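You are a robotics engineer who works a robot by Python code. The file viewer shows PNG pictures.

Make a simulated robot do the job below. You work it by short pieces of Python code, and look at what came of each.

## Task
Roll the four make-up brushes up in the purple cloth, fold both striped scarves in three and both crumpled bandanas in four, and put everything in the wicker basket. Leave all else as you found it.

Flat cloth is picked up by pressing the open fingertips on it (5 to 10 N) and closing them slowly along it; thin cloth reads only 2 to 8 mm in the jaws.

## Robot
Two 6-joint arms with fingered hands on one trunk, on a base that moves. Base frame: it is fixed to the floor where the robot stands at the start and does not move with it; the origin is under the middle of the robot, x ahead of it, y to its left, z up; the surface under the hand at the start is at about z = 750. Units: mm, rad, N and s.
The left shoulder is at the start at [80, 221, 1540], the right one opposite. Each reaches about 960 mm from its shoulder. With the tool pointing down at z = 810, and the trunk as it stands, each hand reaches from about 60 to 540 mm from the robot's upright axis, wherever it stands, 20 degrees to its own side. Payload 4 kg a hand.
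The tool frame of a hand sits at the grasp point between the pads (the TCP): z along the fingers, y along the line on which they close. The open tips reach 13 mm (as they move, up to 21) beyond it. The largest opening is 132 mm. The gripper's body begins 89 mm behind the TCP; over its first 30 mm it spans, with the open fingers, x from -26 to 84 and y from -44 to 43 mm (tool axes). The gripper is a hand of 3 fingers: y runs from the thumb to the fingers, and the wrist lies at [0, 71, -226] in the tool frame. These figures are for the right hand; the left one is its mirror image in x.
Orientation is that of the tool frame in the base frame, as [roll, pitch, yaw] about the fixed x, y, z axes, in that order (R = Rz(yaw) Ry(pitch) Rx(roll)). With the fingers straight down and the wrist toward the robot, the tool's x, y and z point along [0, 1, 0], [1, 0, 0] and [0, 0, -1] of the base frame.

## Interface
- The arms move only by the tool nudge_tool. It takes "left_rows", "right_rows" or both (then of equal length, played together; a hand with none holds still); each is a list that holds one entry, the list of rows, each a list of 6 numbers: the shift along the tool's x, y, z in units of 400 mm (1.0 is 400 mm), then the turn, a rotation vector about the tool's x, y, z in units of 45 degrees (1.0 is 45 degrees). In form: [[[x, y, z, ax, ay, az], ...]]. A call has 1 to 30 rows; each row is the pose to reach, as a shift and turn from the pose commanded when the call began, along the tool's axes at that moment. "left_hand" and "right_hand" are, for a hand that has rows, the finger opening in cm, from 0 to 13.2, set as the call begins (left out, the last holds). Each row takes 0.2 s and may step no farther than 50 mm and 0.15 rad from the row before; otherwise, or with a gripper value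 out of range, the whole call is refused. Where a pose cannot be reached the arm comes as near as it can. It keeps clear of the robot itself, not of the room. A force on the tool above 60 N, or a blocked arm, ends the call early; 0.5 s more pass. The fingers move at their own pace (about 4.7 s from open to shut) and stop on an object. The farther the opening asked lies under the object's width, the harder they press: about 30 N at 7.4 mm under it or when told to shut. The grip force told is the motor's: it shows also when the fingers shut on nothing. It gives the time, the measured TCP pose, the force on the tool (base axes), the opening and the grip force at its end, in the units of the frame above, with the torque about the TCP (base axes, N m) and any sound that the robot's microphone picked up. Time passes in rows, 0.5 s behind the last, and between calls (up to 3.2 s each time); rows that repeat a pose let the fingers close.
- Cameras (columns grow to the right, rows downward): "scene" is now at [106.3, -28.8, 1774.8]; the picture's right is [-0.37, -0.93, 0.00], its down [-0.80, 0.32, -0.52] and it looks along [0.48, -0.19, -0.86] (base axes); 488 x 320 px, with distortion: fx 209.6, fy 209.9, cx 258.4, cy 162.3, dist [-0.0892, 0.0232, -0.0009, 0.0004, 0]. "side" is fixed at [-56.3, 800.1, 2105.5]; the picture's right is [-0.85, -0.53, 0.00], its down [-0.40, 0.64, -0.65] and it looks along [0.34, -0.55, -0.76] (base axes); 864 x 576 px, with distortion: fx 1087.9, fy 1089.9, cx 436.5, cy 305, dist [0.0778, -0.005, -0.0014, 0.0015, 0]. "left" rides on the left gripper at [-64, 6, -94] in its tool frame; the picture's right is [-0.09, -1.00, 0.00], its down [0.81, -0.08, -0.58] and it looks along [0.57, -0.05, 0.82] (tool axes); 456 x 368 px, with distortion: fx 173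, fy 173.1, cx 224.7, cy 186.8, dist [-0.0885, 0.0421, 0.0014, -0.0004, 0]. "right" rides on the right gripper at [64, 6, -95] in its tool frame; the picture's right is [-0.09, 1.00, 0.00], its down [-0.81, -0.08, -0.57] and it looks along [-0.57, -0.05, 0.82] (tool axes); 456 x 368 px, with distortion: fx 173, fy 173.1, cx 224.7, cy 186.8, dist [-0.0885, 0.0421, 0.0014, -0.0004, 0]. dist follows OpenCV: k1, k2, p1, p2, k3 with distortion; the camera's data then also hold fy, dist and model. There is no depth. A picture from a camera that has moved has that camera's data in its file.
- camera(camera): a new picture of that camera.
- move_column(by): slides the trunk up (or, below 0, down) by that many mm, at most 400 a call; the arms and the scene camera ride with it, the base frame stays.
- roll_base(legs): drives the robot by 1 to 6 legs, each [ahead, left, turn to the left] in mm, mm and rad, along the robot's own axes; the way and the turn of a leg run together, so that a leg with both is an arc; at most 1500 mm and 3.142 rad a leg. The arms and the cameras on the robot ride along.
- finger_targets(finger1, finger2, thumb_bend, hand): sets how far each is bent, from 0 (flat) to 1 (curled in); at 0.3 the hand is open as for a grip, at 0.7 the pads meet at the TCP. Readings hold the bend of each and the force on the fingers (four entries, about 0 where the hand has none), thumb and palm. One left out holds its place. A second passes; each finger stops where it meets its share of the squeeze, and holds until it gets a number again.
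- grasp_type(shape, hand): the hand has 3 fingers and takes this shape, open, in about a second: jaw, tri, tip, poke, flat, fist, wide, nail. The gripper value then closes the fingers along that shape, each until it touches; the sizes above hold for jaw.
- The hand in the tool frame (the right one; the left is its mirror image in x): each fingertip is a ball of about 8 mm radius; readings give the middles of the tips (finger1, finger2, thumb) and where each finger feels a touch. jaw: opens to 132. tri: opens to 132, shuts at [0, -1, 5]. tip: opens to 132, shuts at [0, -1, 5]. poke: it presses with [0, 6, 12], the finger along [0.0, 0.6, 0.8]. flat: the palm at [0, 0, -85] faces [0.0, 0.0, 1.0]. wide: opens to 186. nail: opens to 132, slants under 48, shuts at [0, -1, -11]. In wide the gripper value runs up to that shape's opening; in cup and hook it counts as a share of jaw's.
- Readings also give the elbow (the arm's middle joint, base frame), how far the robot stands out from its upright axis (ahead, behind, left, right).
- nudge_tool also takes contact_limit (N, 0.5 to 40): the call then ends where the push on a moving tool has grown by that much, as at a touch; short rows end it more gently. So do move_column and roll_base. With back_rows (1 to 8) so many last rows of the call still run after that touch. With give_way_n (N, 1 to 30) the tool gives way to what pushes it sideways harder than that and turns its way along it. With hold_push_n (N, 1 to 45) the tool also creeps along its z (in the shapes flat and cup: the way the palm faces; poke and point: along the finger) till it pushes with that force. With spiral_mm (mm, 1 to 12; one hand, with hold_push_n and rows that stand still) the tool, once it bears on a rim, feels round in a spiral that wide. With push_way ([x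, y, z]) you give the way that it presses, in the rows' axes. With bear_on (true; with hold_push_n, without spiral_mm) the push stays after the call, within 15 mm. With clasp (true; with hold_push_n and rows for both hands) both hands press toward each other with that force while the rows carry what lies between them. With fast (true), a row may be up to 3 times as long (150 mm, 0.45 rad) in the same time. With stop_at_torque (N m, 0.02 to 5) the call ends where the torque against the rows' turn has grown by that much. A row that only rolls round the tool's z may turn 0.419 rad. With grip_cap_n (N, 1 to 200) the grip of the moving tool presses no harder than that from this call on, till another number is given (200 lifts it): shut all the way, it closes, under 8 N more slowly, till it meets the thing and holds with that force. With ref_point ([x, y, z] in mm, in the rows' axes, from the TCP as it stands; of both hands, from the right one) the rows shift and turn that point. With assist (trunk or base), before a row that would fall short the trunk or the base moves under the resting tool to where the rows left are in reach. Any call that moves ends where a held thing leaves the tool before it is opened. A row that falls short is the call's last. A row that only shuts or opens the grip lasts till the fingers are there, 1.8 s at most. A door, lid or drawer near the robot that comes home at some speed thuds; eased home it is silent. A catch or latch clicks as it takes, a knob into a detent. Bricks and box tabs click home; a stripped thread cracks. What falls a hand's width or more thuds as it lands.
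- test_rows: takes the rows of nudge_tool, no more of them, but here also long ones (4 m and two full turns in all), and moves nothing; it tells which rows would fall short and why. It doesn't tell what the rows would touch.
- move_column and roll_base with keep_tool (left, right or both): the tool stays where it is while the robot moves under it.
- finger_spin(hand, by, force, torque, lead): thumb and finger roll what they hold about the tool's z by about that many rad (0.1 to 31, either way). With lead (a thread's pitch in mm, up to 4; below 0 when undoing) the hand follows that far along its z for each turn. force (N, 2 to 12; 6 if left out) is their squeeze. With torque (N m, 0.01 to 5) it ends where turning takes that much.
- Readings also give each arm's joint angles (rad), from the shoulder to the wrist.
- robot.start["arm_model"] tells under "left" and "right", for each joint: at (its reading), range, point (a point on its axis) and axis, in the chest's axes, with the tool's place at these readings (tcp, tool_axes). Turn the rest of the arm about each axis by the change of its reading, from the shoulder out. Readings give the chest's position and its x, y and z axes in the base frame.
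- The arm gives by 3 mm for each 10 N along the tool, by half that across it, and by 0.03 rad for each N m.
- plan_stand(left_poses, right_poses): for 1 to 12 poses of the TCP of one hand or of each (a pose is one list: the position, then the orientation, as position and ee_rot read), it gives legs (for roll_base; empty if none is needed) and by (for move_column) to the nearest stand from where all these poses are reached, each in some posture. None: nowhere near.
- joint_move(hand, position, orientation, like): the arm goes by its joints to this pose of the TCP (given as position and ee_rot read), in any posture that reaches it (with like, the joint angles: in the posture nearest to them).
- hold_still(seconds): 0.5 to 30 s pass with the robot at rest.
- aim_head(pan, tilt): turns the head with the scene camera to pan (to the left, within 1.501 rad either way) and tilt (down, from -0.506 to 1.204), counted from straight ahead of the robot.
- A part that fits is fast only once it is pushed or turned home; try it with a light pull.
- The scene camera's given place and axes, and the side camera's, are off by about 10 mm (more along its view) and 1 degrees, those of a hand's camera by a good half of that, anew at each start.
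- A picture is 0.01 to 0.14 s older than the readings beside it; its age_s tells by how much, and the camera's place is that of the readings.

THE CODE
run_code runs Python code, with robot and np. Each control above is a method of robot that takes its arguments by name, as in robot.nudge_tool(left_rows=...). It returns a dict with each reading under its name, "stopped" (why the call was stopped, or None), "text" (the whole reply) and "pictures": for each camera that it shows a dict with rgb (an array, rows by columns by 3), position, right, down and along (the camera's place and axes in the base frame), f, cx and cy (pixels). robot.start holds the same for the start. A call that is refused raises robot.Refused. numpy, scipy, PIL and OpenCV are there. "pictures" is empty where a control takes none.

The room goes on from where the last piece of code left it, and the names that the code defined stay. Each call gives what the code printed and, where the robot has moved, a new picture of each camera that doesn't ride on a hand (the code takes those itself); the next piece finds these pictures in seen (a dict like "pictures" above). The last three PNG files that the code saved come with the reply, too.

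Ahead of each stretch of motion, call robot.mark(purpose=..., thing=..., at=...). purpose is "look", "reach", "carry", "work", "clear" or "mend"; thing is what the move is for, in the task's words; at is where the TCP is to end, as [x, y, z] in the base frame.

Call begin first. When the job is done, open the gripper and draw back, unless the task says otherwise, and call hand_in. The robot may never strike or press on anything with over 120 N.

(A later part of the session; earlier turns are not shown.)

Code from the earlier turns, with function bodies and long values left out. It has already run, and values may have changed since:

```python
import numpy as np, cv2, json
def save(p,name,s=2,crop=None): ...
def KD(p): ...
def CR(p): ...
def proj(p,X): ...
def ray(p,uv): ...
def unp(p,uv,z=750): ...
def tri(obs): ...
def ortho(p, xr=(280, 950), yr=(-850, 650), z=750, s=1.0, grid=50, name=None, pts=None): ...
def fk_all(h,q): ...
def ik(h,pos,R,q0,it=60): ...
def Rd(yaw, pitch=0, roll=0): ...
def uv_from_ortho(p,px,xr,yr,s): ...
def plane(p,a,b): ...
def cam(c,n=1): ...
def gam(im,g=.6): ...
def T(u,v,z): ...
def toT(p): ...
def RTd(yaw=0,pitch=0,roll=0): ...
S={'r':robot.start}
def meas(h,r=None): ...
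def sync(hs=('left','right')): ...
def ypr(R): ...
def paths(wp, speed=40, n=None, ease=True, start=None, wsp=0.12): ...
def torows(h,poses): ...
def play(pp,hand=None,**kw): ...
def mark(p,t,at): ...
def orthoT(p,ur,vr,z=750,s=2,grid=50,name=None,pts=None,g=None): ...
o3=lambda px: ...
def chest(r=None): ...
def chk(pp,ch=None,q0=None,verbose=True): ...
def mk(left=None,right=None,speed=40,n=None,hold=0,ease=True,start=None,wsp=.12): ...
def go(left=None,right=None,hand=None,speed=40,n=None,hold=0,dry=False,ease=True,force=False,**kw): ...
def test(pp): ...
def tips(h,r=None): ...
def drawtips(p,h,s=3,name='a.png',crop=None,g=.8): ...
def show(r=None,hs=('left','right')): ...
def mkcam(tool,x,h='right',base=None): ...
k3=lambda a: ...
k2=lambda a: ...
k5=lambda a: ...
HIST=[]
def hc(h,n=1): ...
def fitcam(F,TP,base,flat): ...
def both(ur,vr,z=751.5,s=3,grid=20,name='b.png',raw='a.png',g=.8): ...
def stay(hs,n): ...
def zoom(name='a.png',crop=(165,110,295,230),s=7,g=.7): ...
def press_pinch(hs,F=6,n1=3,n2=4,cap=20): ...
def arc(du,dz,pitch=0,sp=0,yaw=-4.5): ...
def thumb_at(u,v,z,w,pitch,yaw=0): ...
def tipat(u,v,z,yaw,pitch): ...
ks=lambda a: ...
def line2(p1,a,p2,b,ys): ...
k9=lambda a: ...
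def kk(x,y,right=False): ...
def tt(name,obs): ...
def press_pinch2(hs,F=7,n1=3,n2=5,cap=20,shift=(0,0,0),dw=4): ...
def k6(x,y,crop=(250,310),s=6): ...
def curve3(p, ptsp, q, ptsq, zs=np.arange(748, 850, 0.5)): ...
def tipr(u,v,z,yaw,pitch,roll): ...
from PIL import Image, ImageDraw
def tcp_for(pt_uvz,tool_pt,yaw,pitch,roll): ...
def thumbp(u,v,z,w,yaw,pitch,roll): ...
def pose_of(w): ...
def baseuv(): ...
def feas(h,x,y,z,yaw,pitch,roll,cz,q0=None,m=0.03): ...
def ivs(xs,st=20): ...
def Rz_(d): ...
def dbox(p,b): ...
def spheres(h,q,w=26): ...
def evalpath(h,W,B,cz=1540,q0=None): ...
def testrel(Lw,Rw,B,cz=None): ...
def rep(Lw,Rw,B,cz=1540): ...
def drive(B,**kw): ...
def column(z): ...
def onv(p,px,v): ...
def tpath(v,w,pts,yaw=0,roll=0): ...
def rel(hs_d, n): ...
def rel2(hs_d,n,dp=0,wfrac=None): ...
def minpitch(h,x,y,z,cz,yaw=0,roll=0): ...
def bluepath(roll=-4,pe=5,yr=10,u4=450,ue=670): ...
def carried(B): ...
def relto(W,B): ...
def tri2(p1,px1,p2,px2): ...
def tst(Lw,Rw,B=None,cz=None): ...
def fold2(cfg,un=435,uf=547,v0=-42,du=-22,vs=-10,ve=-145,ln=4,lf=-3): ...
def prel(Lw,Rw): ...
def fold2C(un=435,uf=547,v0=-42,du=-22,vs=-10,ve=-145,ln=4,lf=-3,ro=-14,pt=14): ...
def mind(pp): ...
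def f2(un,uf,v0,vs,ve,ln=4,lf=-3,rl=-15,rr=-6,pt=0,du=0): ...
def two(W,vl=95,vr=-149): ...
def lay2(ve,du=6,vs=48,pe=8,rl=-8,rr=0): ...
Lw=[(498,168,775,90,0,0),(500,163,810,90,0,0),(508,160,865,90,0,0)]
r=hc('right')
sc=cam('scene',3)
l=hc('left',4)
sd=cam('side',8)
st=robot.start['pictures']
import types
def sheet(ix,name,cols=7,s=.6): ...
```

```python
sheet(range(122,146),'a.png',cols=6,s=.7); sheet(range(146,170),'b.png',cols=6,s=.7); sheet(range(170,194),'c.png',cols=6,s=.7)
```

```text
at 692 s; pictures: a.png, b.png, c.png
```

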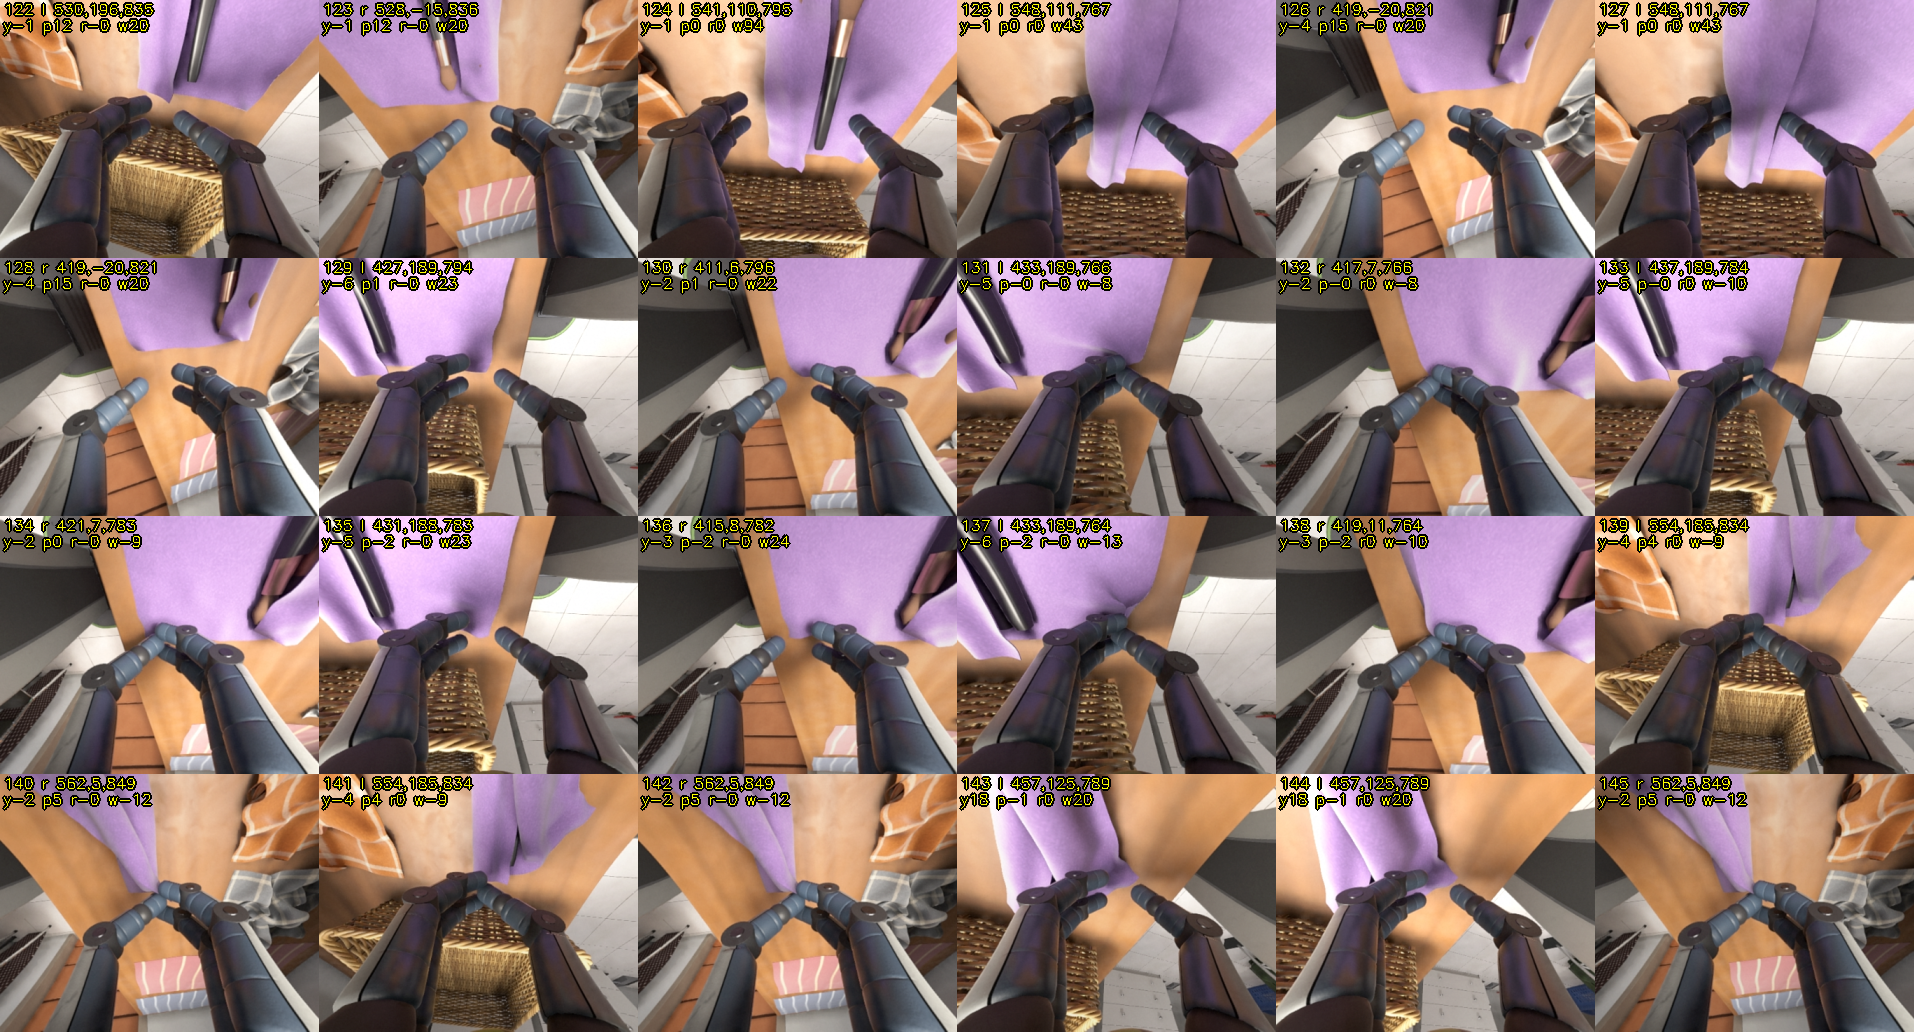

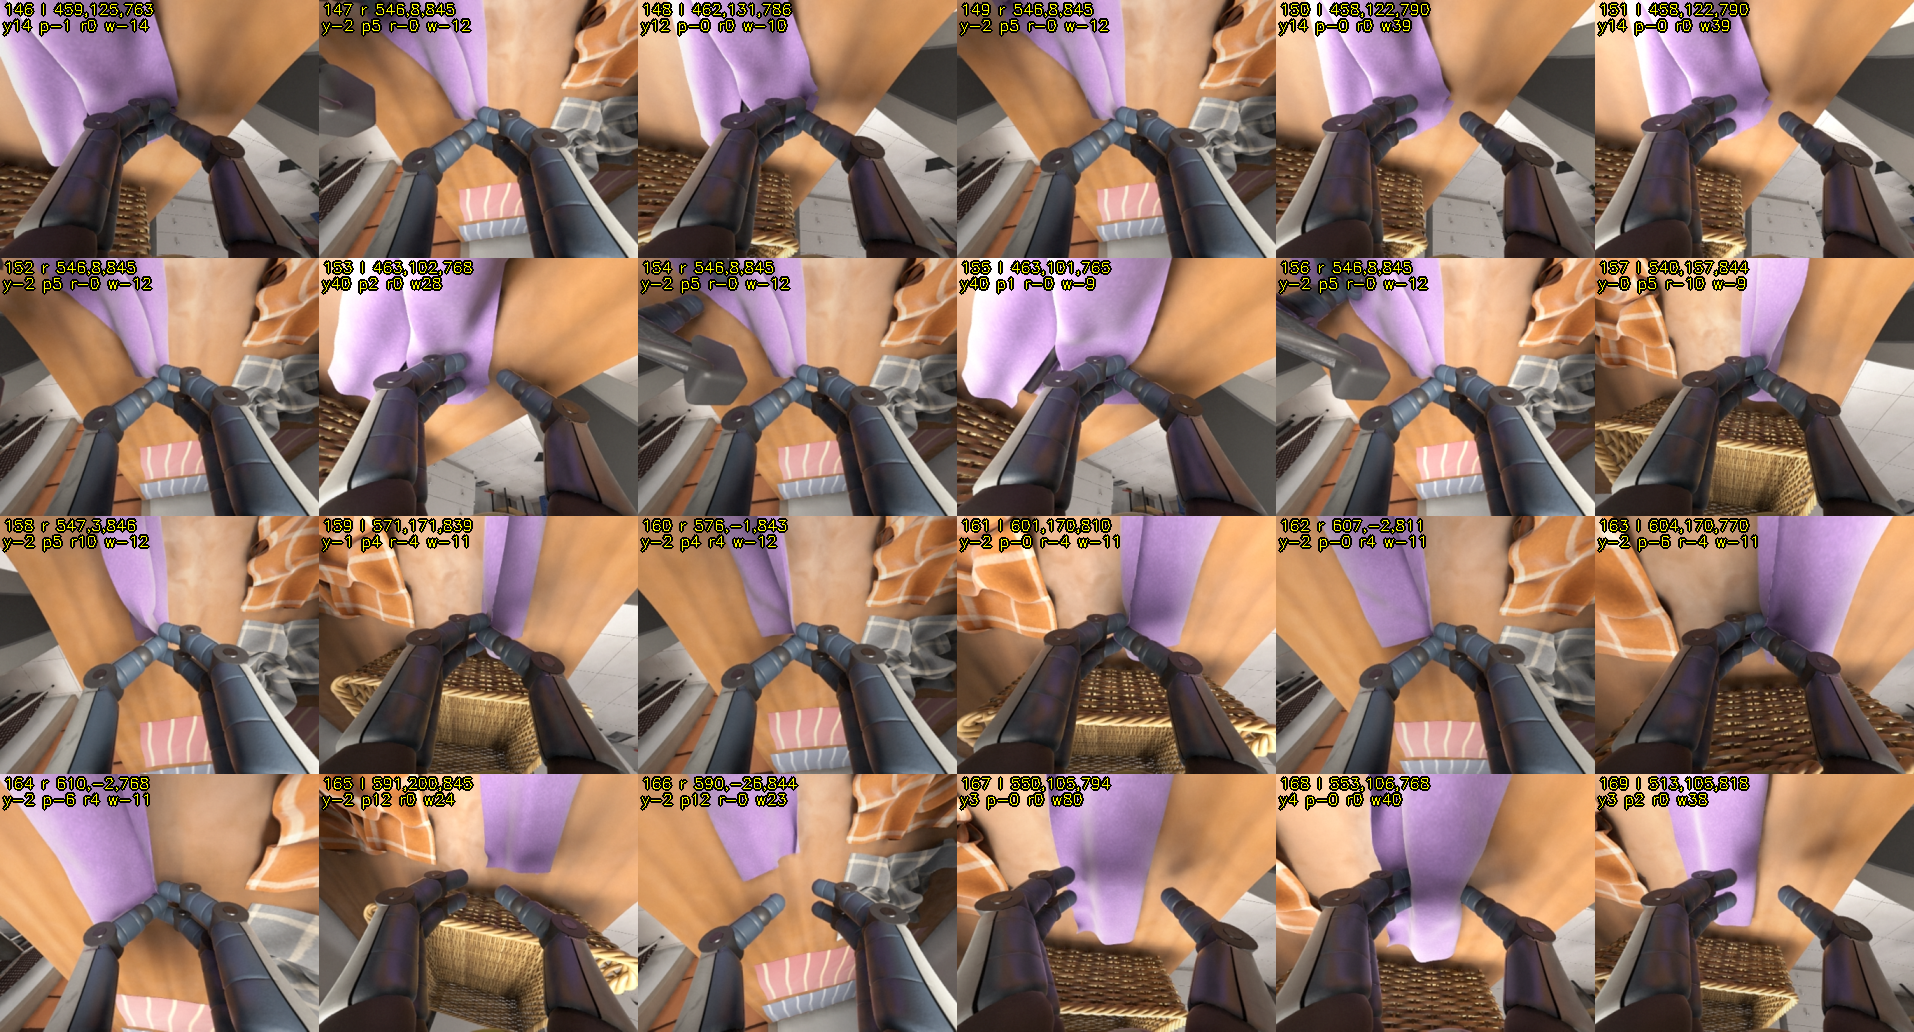

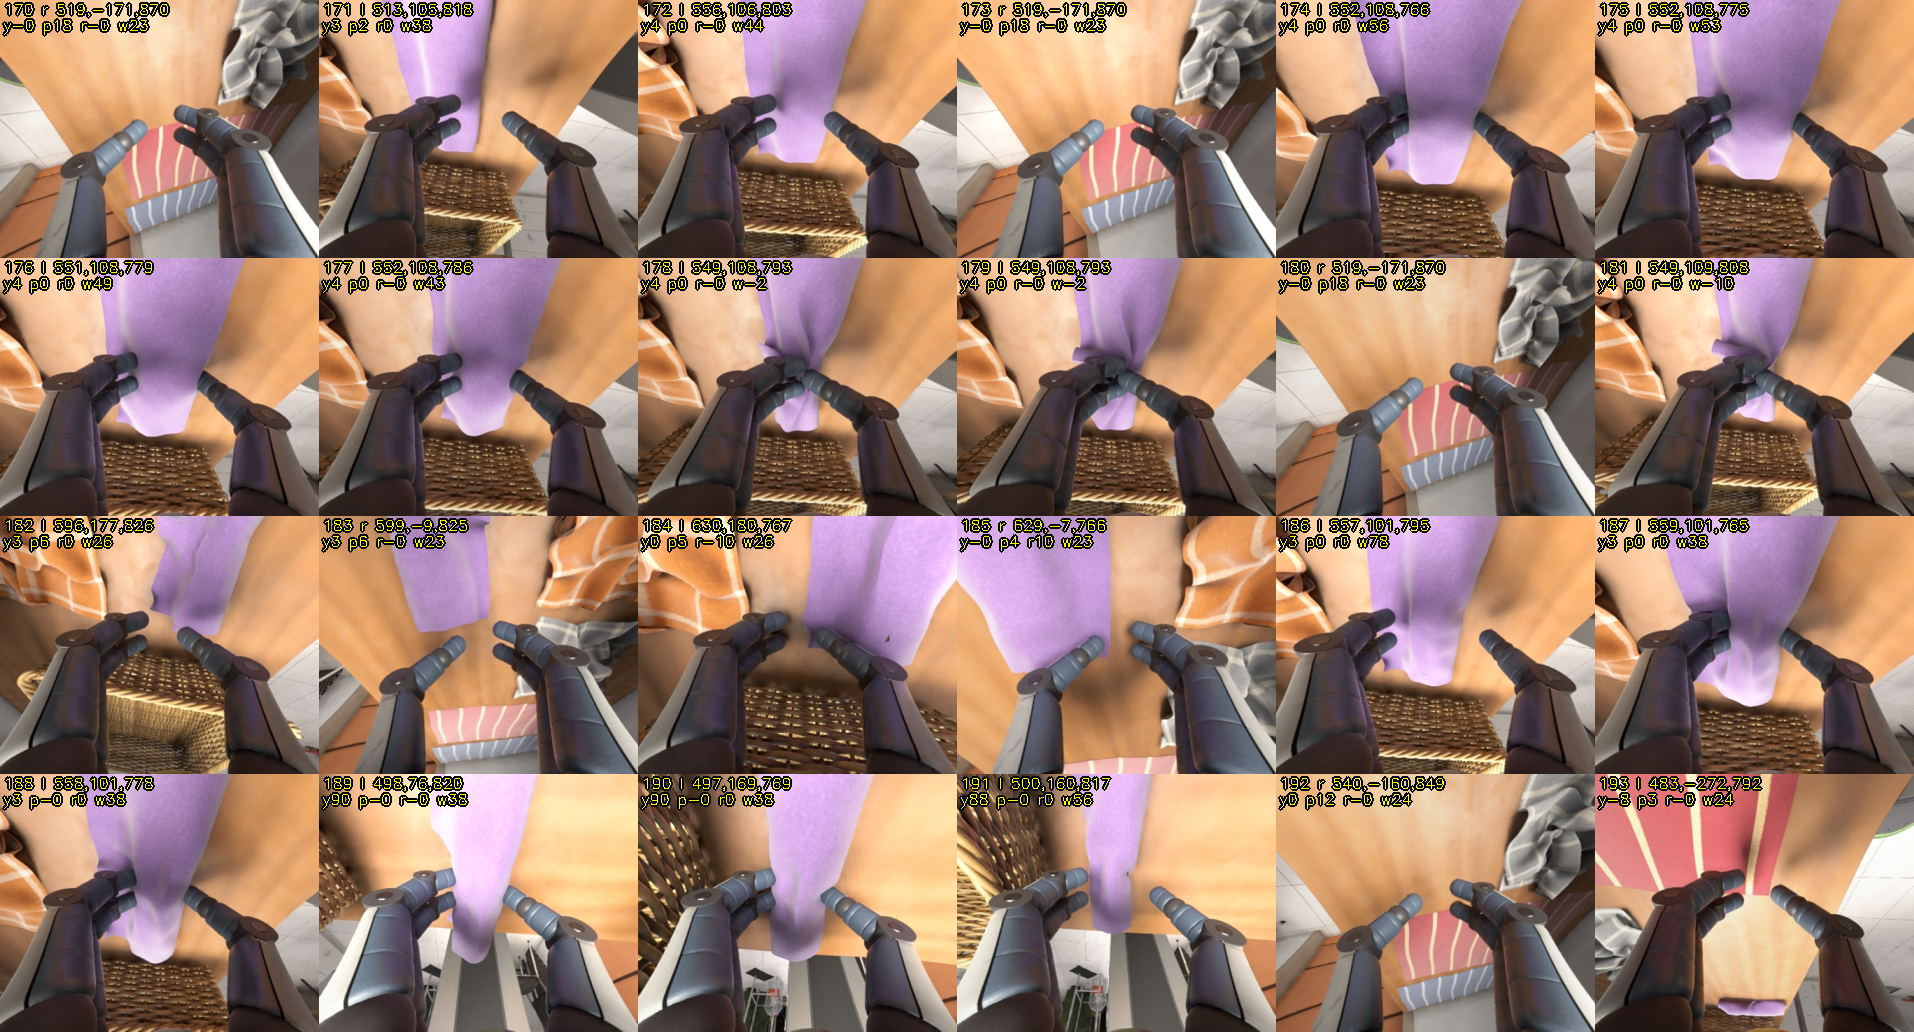

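```python
sc=cam('scene',10); sd=cam('side',10); l=hc('left',4)
Image.fromarray(np.hstack([orthoT(q,(370,630),(100,280),760,3.4,20,g=.7) for q in (l,sd,sc)])).save('a.png')
save(gam(sc['rgb'],.7),'b.png',16,(255,175,310,230))
save(gam(l['rgb'],.7),'c.png',9,(160,80,280,220))
print(S['r']['left_fingertips'],S['r']['left_touch'],S['r']['left_torque'])
```

```text
[[-12.1, 7.2, 1.4], [11.7, 9.6, 3.4], [0.5, -4.7, -1.1]] [[-11.0, 7.3, -5.2], [12.0, 12.4, -7.8], [0.5, 1.5, -5.8]] [0.01, -0.11, 0.03]
at 692 s; pictures: a.png, b.png, c.png
```

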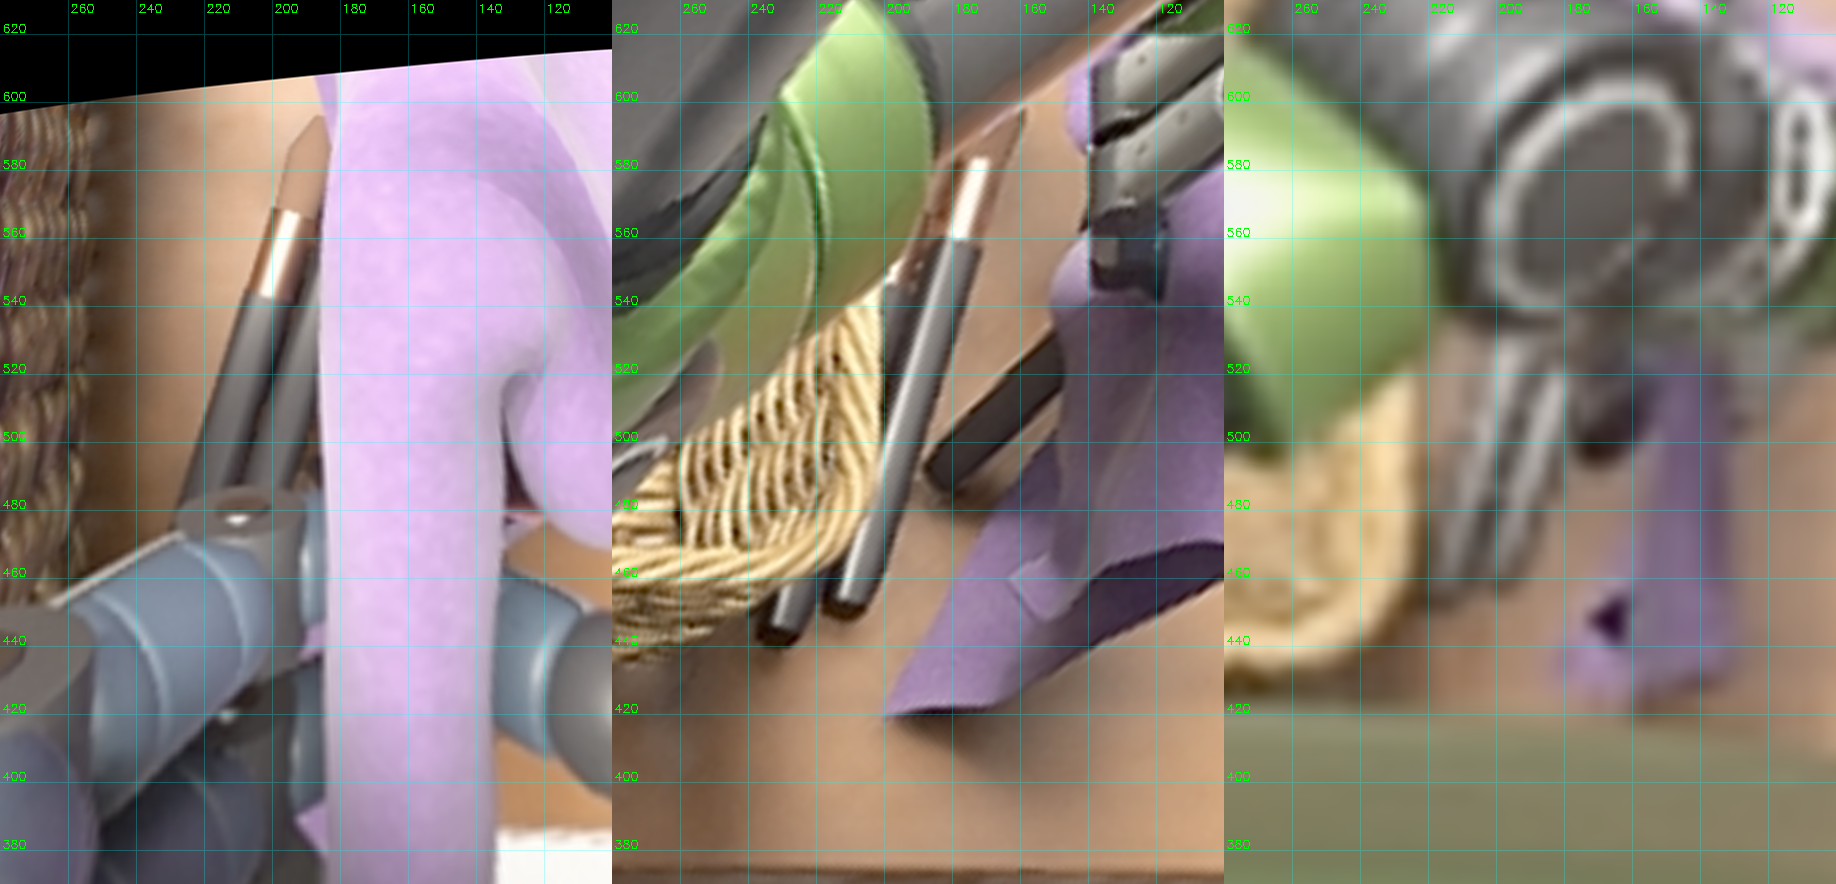

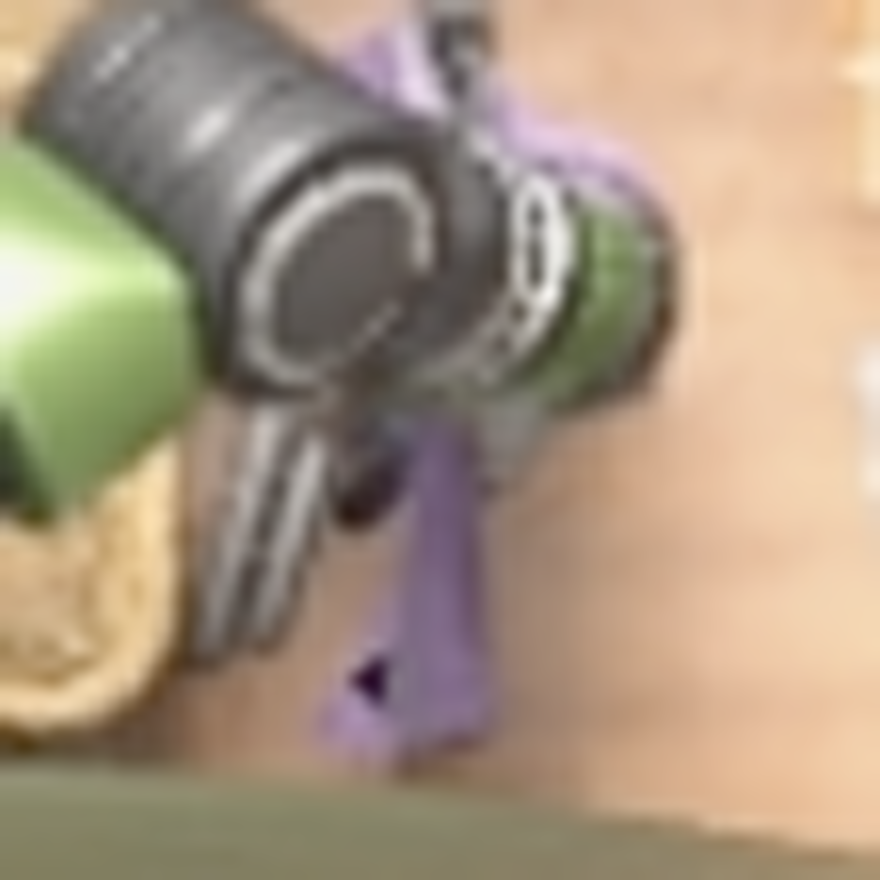

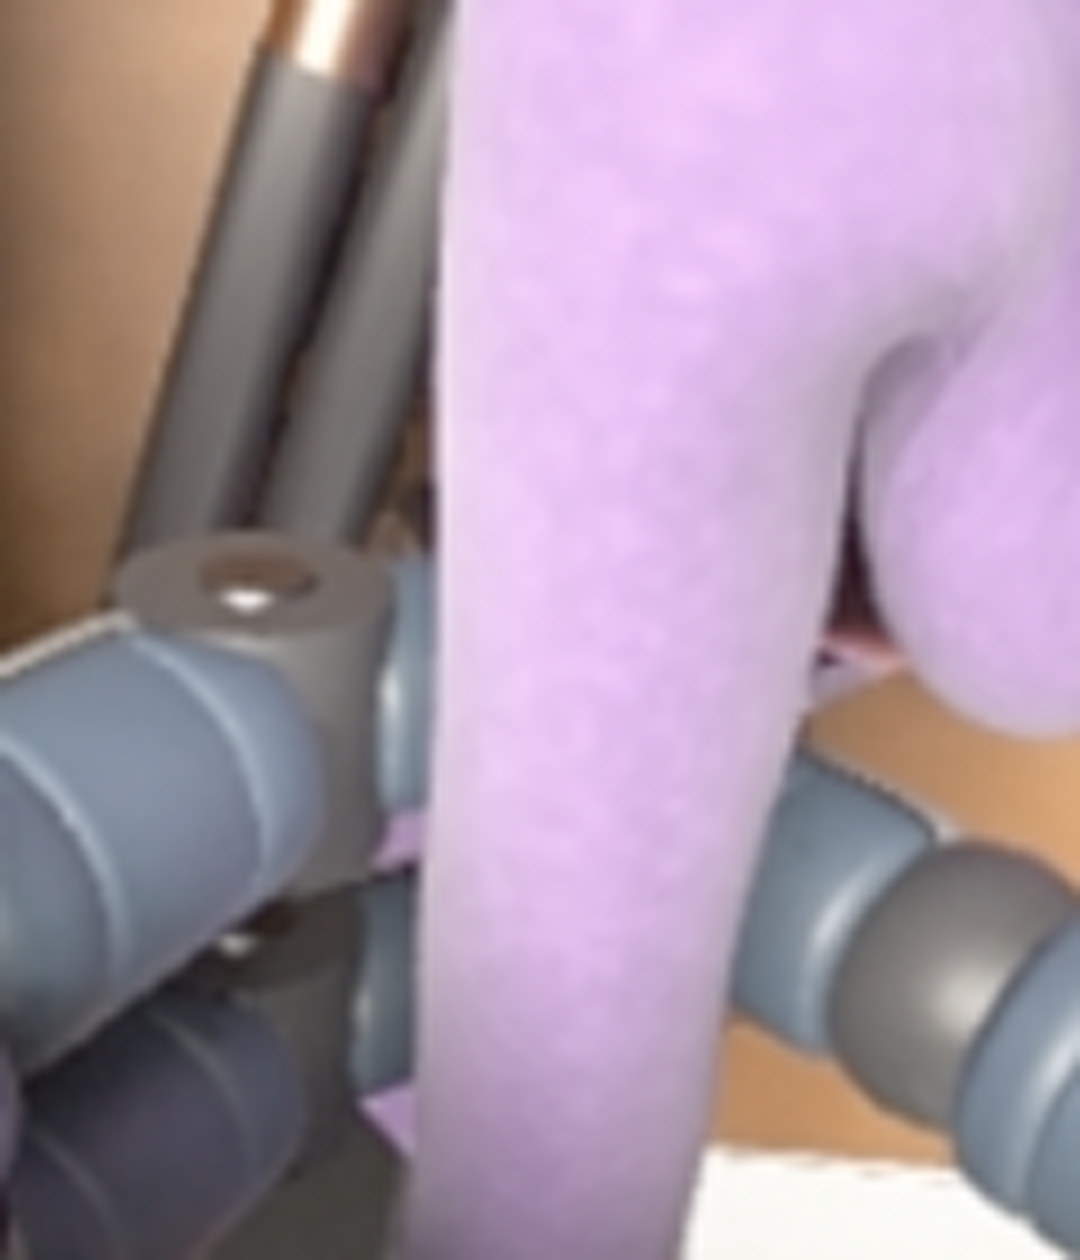

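```python
base=np.array(T(487,186,758))
o=l['position']
for px in ((320,147),(283,153)):
    d=ray(l,np.array(px,float)); d=d/np.linalg.norm(d)
    for t in range(60,200,15):
        X=o+t*d; print(px,t,np.round(toT(X)),round(np.linalg.norm(X-base)),np.round(proj(sd,X)))
save(gam(sd['rgb'],.7),'b.png',8,(300,350,410,500))
r=hc('right',3); save(gam(r['rgb'],.8),'a.png',2)
```

```text
(320, 147) 60 [[546. 140. 910.]] 169 [[333. 360.]]
(320, 147) 75 [[542. 132. 898.]] 159 [[339. 363.]]
(320, 147) 90 [[538. 125. 885.]] 150 [[346. 367.]]
(320, 147) 105 [[534. 117. 873.]] 142 [[352. 370.]]
(320, 147) 120 [[529. 110. 861.]] 135 [[358. 373.]]
(320, 147) 135 [[525. 102. 849.]] 129 [[364. 377.]]
(320, 147) 150 [[521.  94. 836.]] 125 [[370. 380.]]
(320, 147) 165 [[517.  87. 824.]] 123 [[376. 383.]]
(320, 147) 180 [[512.  79. 812.]] 122 [[382. 386.]]
(320, 147) 195 [[508.  72. 800.]] 124 [[388. 389.]]
(283, 153) 60 [[542. 149. 907.]] 163 [[331. 367.]]
(283, 153) 75 [[536. 144. 894.]] 150 [[337. 372.]]
(283, 153) 90 [[531. 139. 881.]] 139 [[343. 378.]]
(283, 153) 105 [[526. 134. 868.]] 127 [[349. 383.]]
(283, 153) 120 [[520. 129. 855.]] 117 [[355. 388.]]
(283, 153) 135 [[515. 123. 842.]] 108 [[360. 392.]]
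(283, 153) 150 [[509. 118. 829.]] 100 [[366. 397.]]
(283, 153) 165 [[504. 113. 816.]] 95 [[372. 402.]]
(283, 153) 180 [[499. 108. 803.]] 91 [[377. 407.]]
(283, 153) 195 [[493. 103. 790.]] 89 [[383. 412.]]
at 692 s; pictures: b.png, a.png
```

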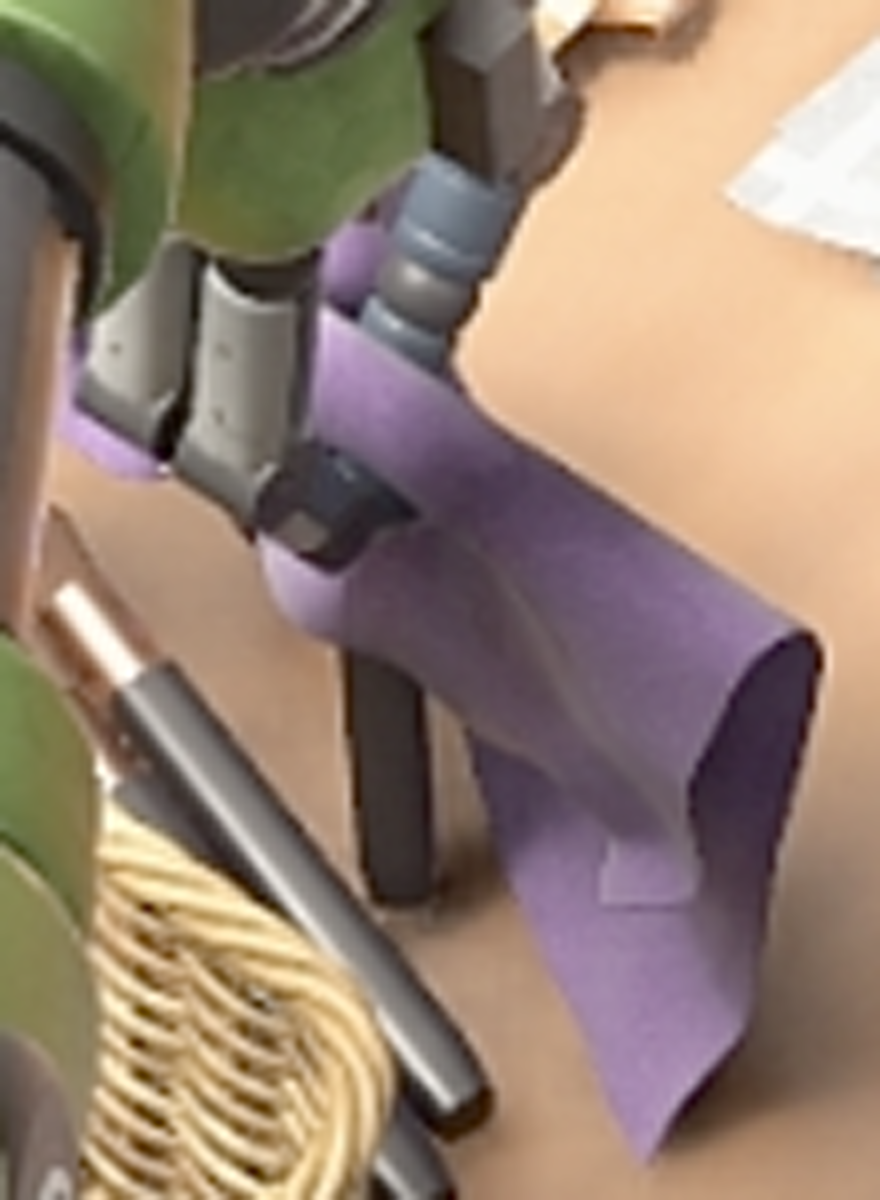

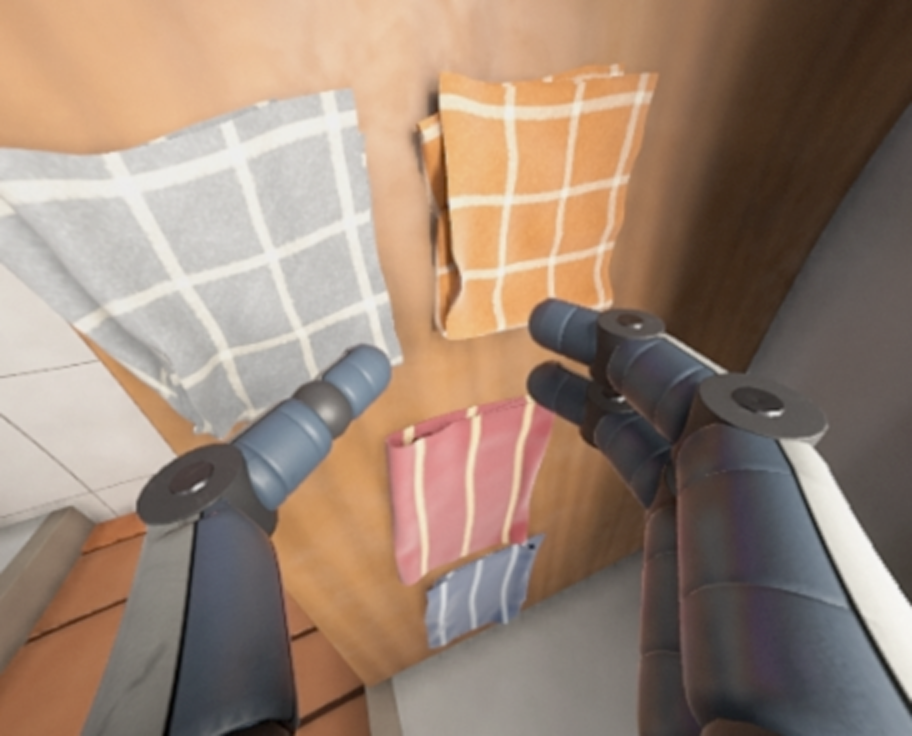

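```python
Lw=[(530,152,850,90,0,0),(556,144,826,90,0,0),(576,138,800,90,0,0)]
pp=go(left=Lw,n=10,dry=True); test(pp)
mark('mend','make-up brushes in the purple cloth',Lw[-1][:3])
play(pp); show(hs=['left'])
l=hc('left',3); save(gam(l['rgb'],1.0),'a.png',2.5)
sd=cam('side',6); save(gam(sd['rgb'],.7),'b.png',5,(240,330,430,520))
sc=cam('scene',6); save(gam(sc['rgb'],.7),'c.png',10,(245,150,325,230))
```

```text
chk left 10 rows; bad [] margin(rad,joint,row) (0.78, 6.0, 0.0) maxdq 0.07
test 10 rows: ['every row is in reach']
t 694.4 stop  base [237. 258.] 0.3 chest z 1566.7
  left uvz [576.4 138.  801.4] ypr [90.4  0.3  0.4] F [-0.7 -0.3  0. ] w 9.9 g 25.1 ff [0.8, 0.5, 0.1, 0.0, 1.7, 0.0] q [-0.82  0.1   1.07  0.69 -0.74  1.97]
  extra {'left_touch': [[-10.9, 7.4, -5.3], [11.4, 12.6, -8.0], [-0.2, 0.9, -6.8]], 'stops so far': 1}
at 695 s; pictures: scene, side, a.png, b.png, c.png
```

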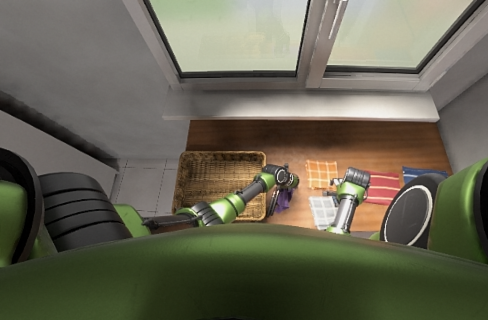

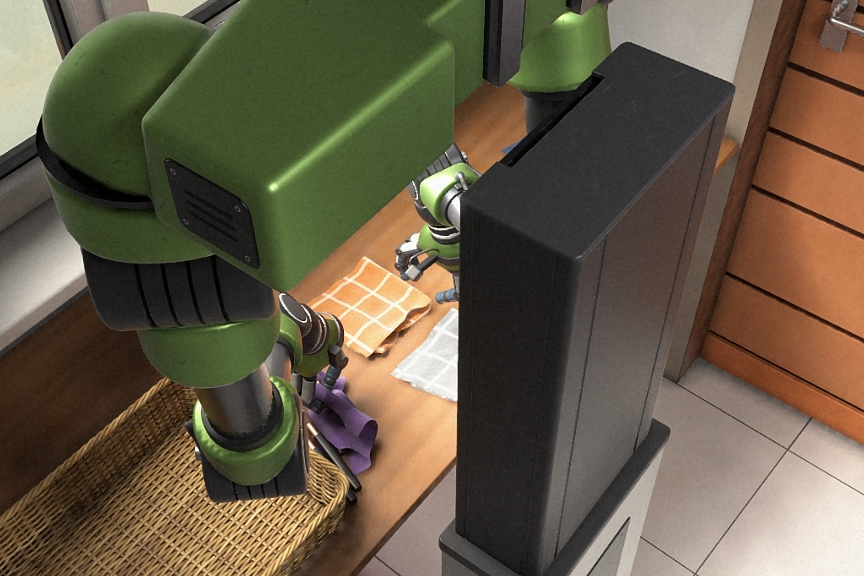

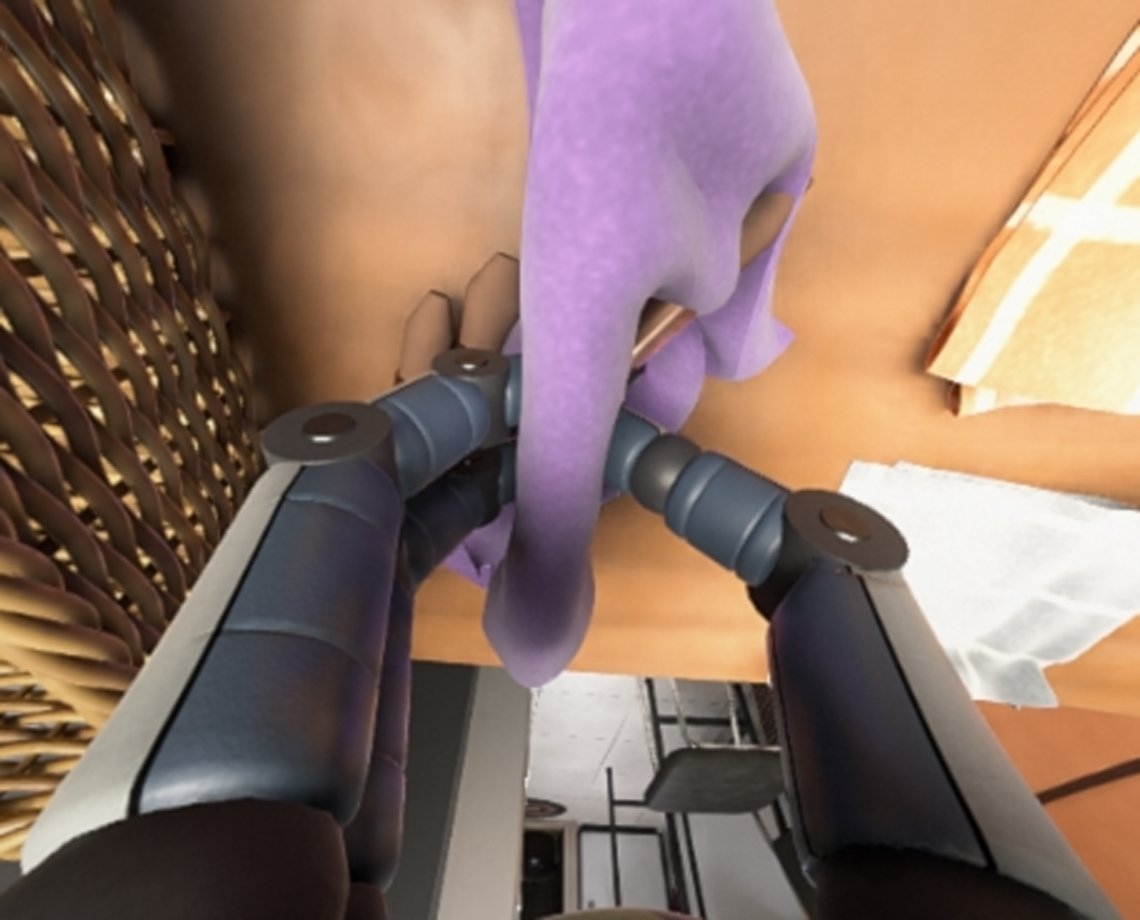

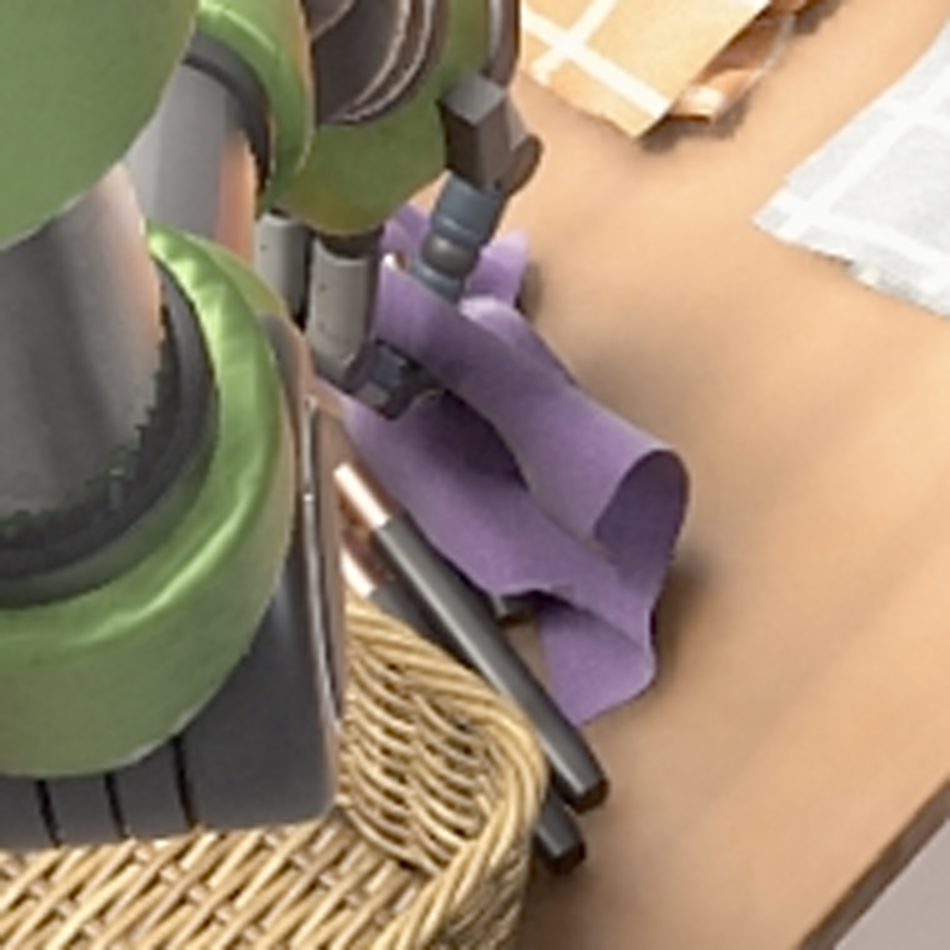

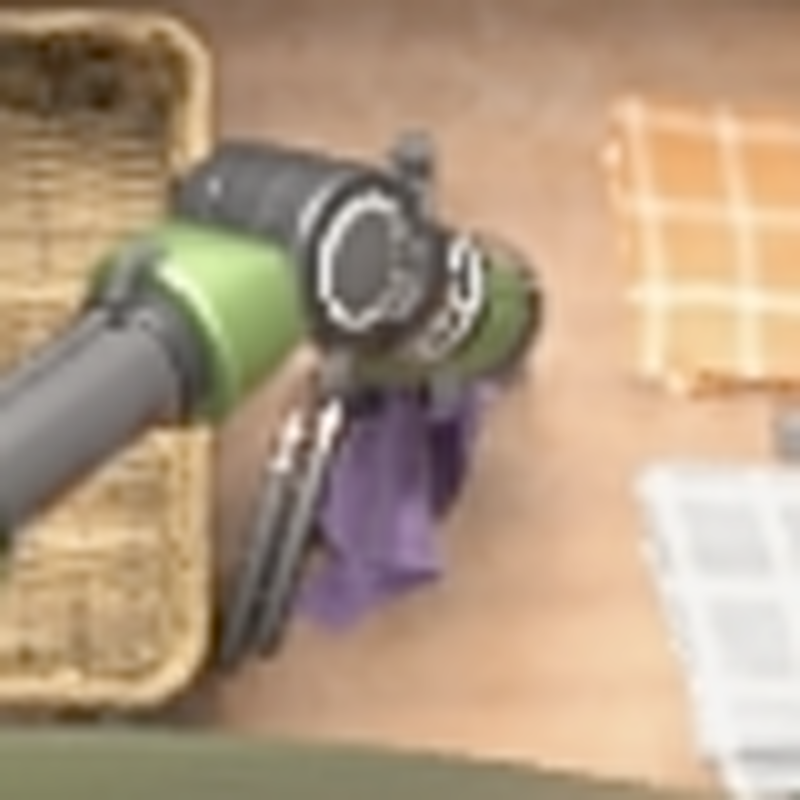

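```python
l=hc('left',8); save(gam(l['rgb'],1.3),'a.png',8,(215,40,345,190))
base=np.array(T(487,186,758)); o=l['position']
for px in ((324,74),(300,97),(273,125),(257,141)):
    d=ray(l,np.array(px,float))[0]
    for t in (70,90,110,130):
        X=o+t*d; print(px,t,np.round(toT(X)),round(np.linalg.norm(X-base)),np.round(proj(sd,X)))
print(tst([(640,134,806,90,0,0),(700,130,812,90,0,0)],None))
```

```text
(324, 74) 70 [634. 118. 831.] 178 [[302. 355.]]
(324, 74) 90 [634. 109. 813.] 175 [[306. 359.]]
(324, 74) 110 [635. 101. 795.] 175 [[311. 362.]]
(324, 74) 130 [636.  92. 777.] 177 [[315. 365.]]
(300, 97) 70 [626. 123. 829.] 169 [[303. 360.]]
(300, 97) 90 [625. 115. 811.] 164 [[309. 365.]]
(300, 97) 110 [623. 108. 792.] 161 [[314. 370.]]
(300, 97) 130 [622. 101. 774.] 160 [[319. 375.]]
(273, 125) 70 [616. 129. 829.] 157 [[306. 367.]]
(273, 125) 90 [611. 124. 810.] 148 [[312. 373.]]
(273, 125) 110 [607. 119. 791.] 141 [[317. 380.]]
(273, 125) 130 [602. 113. 773.] 137 [[323. 387.]]
(257, 141) 70 [609. 134. 829.] 151 [[307. 371.]]
(257, 141) 90 [603. 130. 811.] 139 [[313. 379.]]
(257, 141) 110 [596. 126. 792.] 129 [[319. 386.]]
(257, 141) 130 [590. 122. 774.] 122 [[325. 394.]]
['every row is in reach']
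at 695 s; pictures: scene, side, a.png
```

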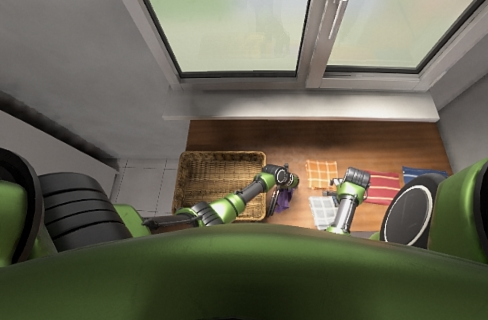

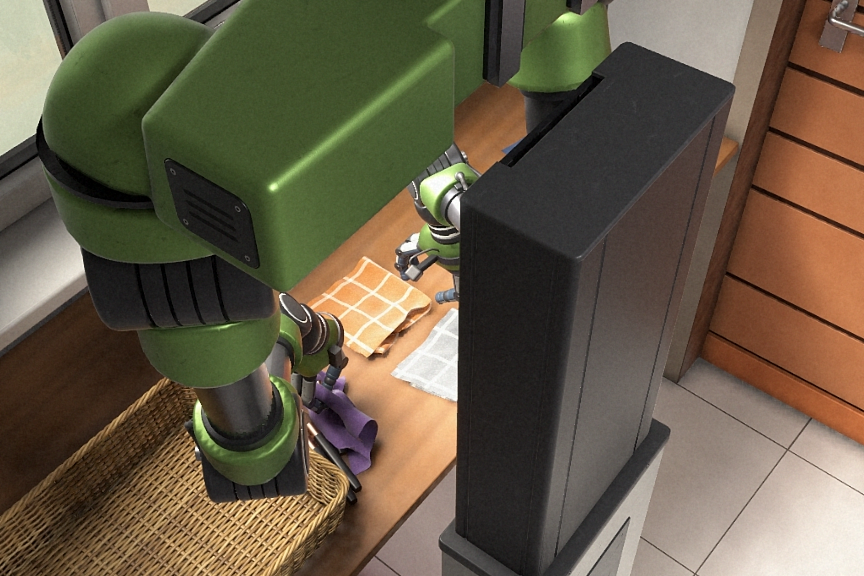

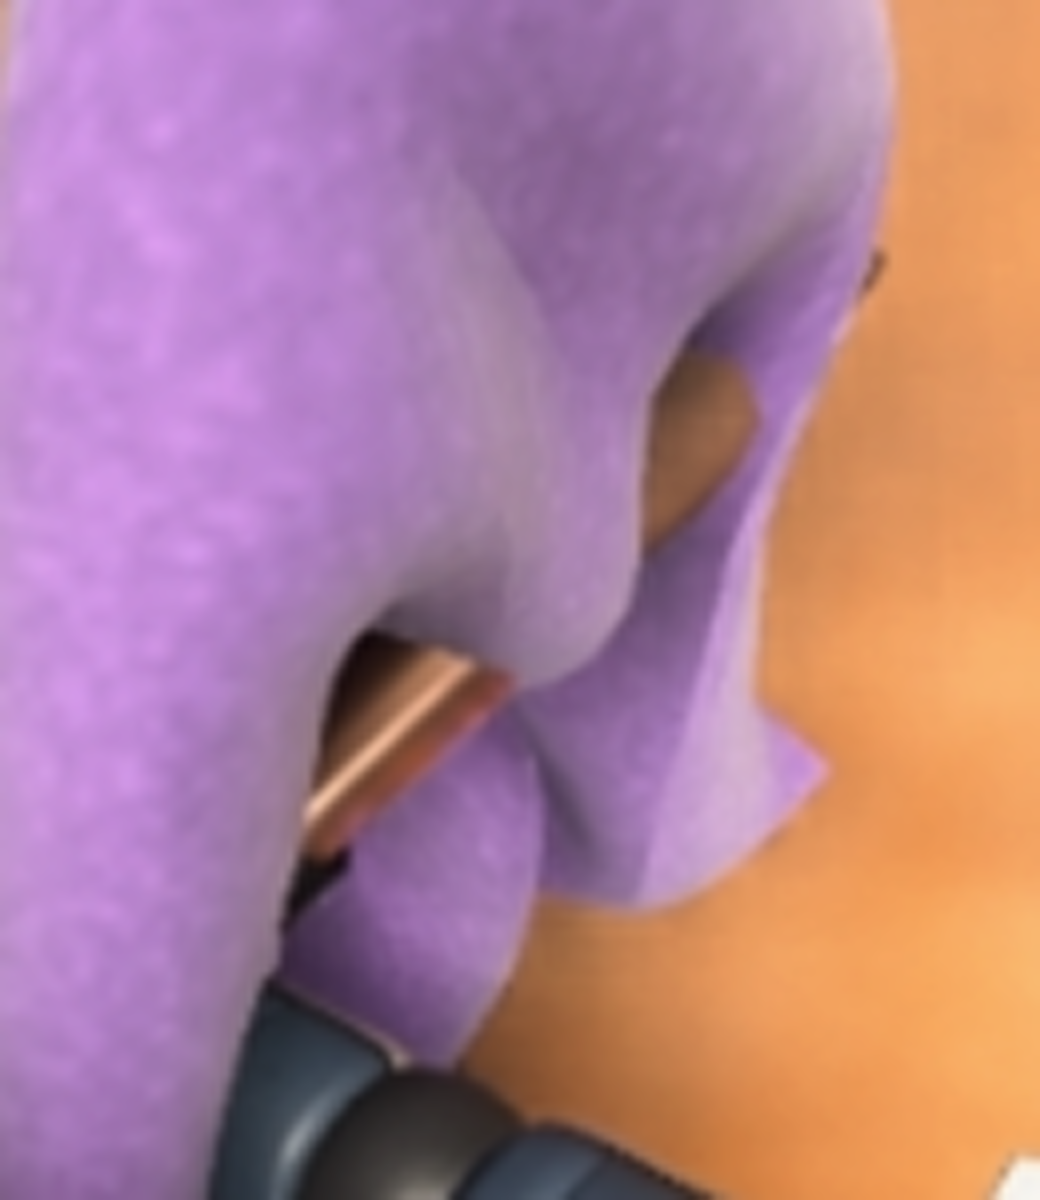

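```python
Lw=[(620,122,801,90,0,0),(655,115,803,90,0,0)]
mark('mend','make-up brushes in the purple cloth',Lw[-1][:3])
go(left=Lw,n=8); show(hs=['left'])
l=hc('left',3); save(gam(l['rgb'],1.0),'a.png',2.5)
sd=cam('side',6); save(gam(sd['rgb'],.7),'b.png',5,(240,330,430,520))
sc=cam('scene',6); save(gam(sc['rgb'],.7),'c.png',10,(245,150,325,230))
```

```text
t 697.2 stop  base [237. 258.] 0.3 chest z 1566.7
  left uvz [655.5 114.8 804.3] ypr [90.4  0.3  0.4] F [-0.5 -0.7 -0.8] w 9.4 g 24.1 ff [1.1, 0.2, 0.0, 0.1, 0.9, 0.1] q [-0.72  0.35  0.72  0.79 -0.73  1.78]
  extra {'left_touch': [[-10.7, 7.1, -5.0], None, [-1.3, 0.7, -6.2]], 'stops so far': 1}
at 697 s; pictures: scene, side, a.png, b.png, c.png
```

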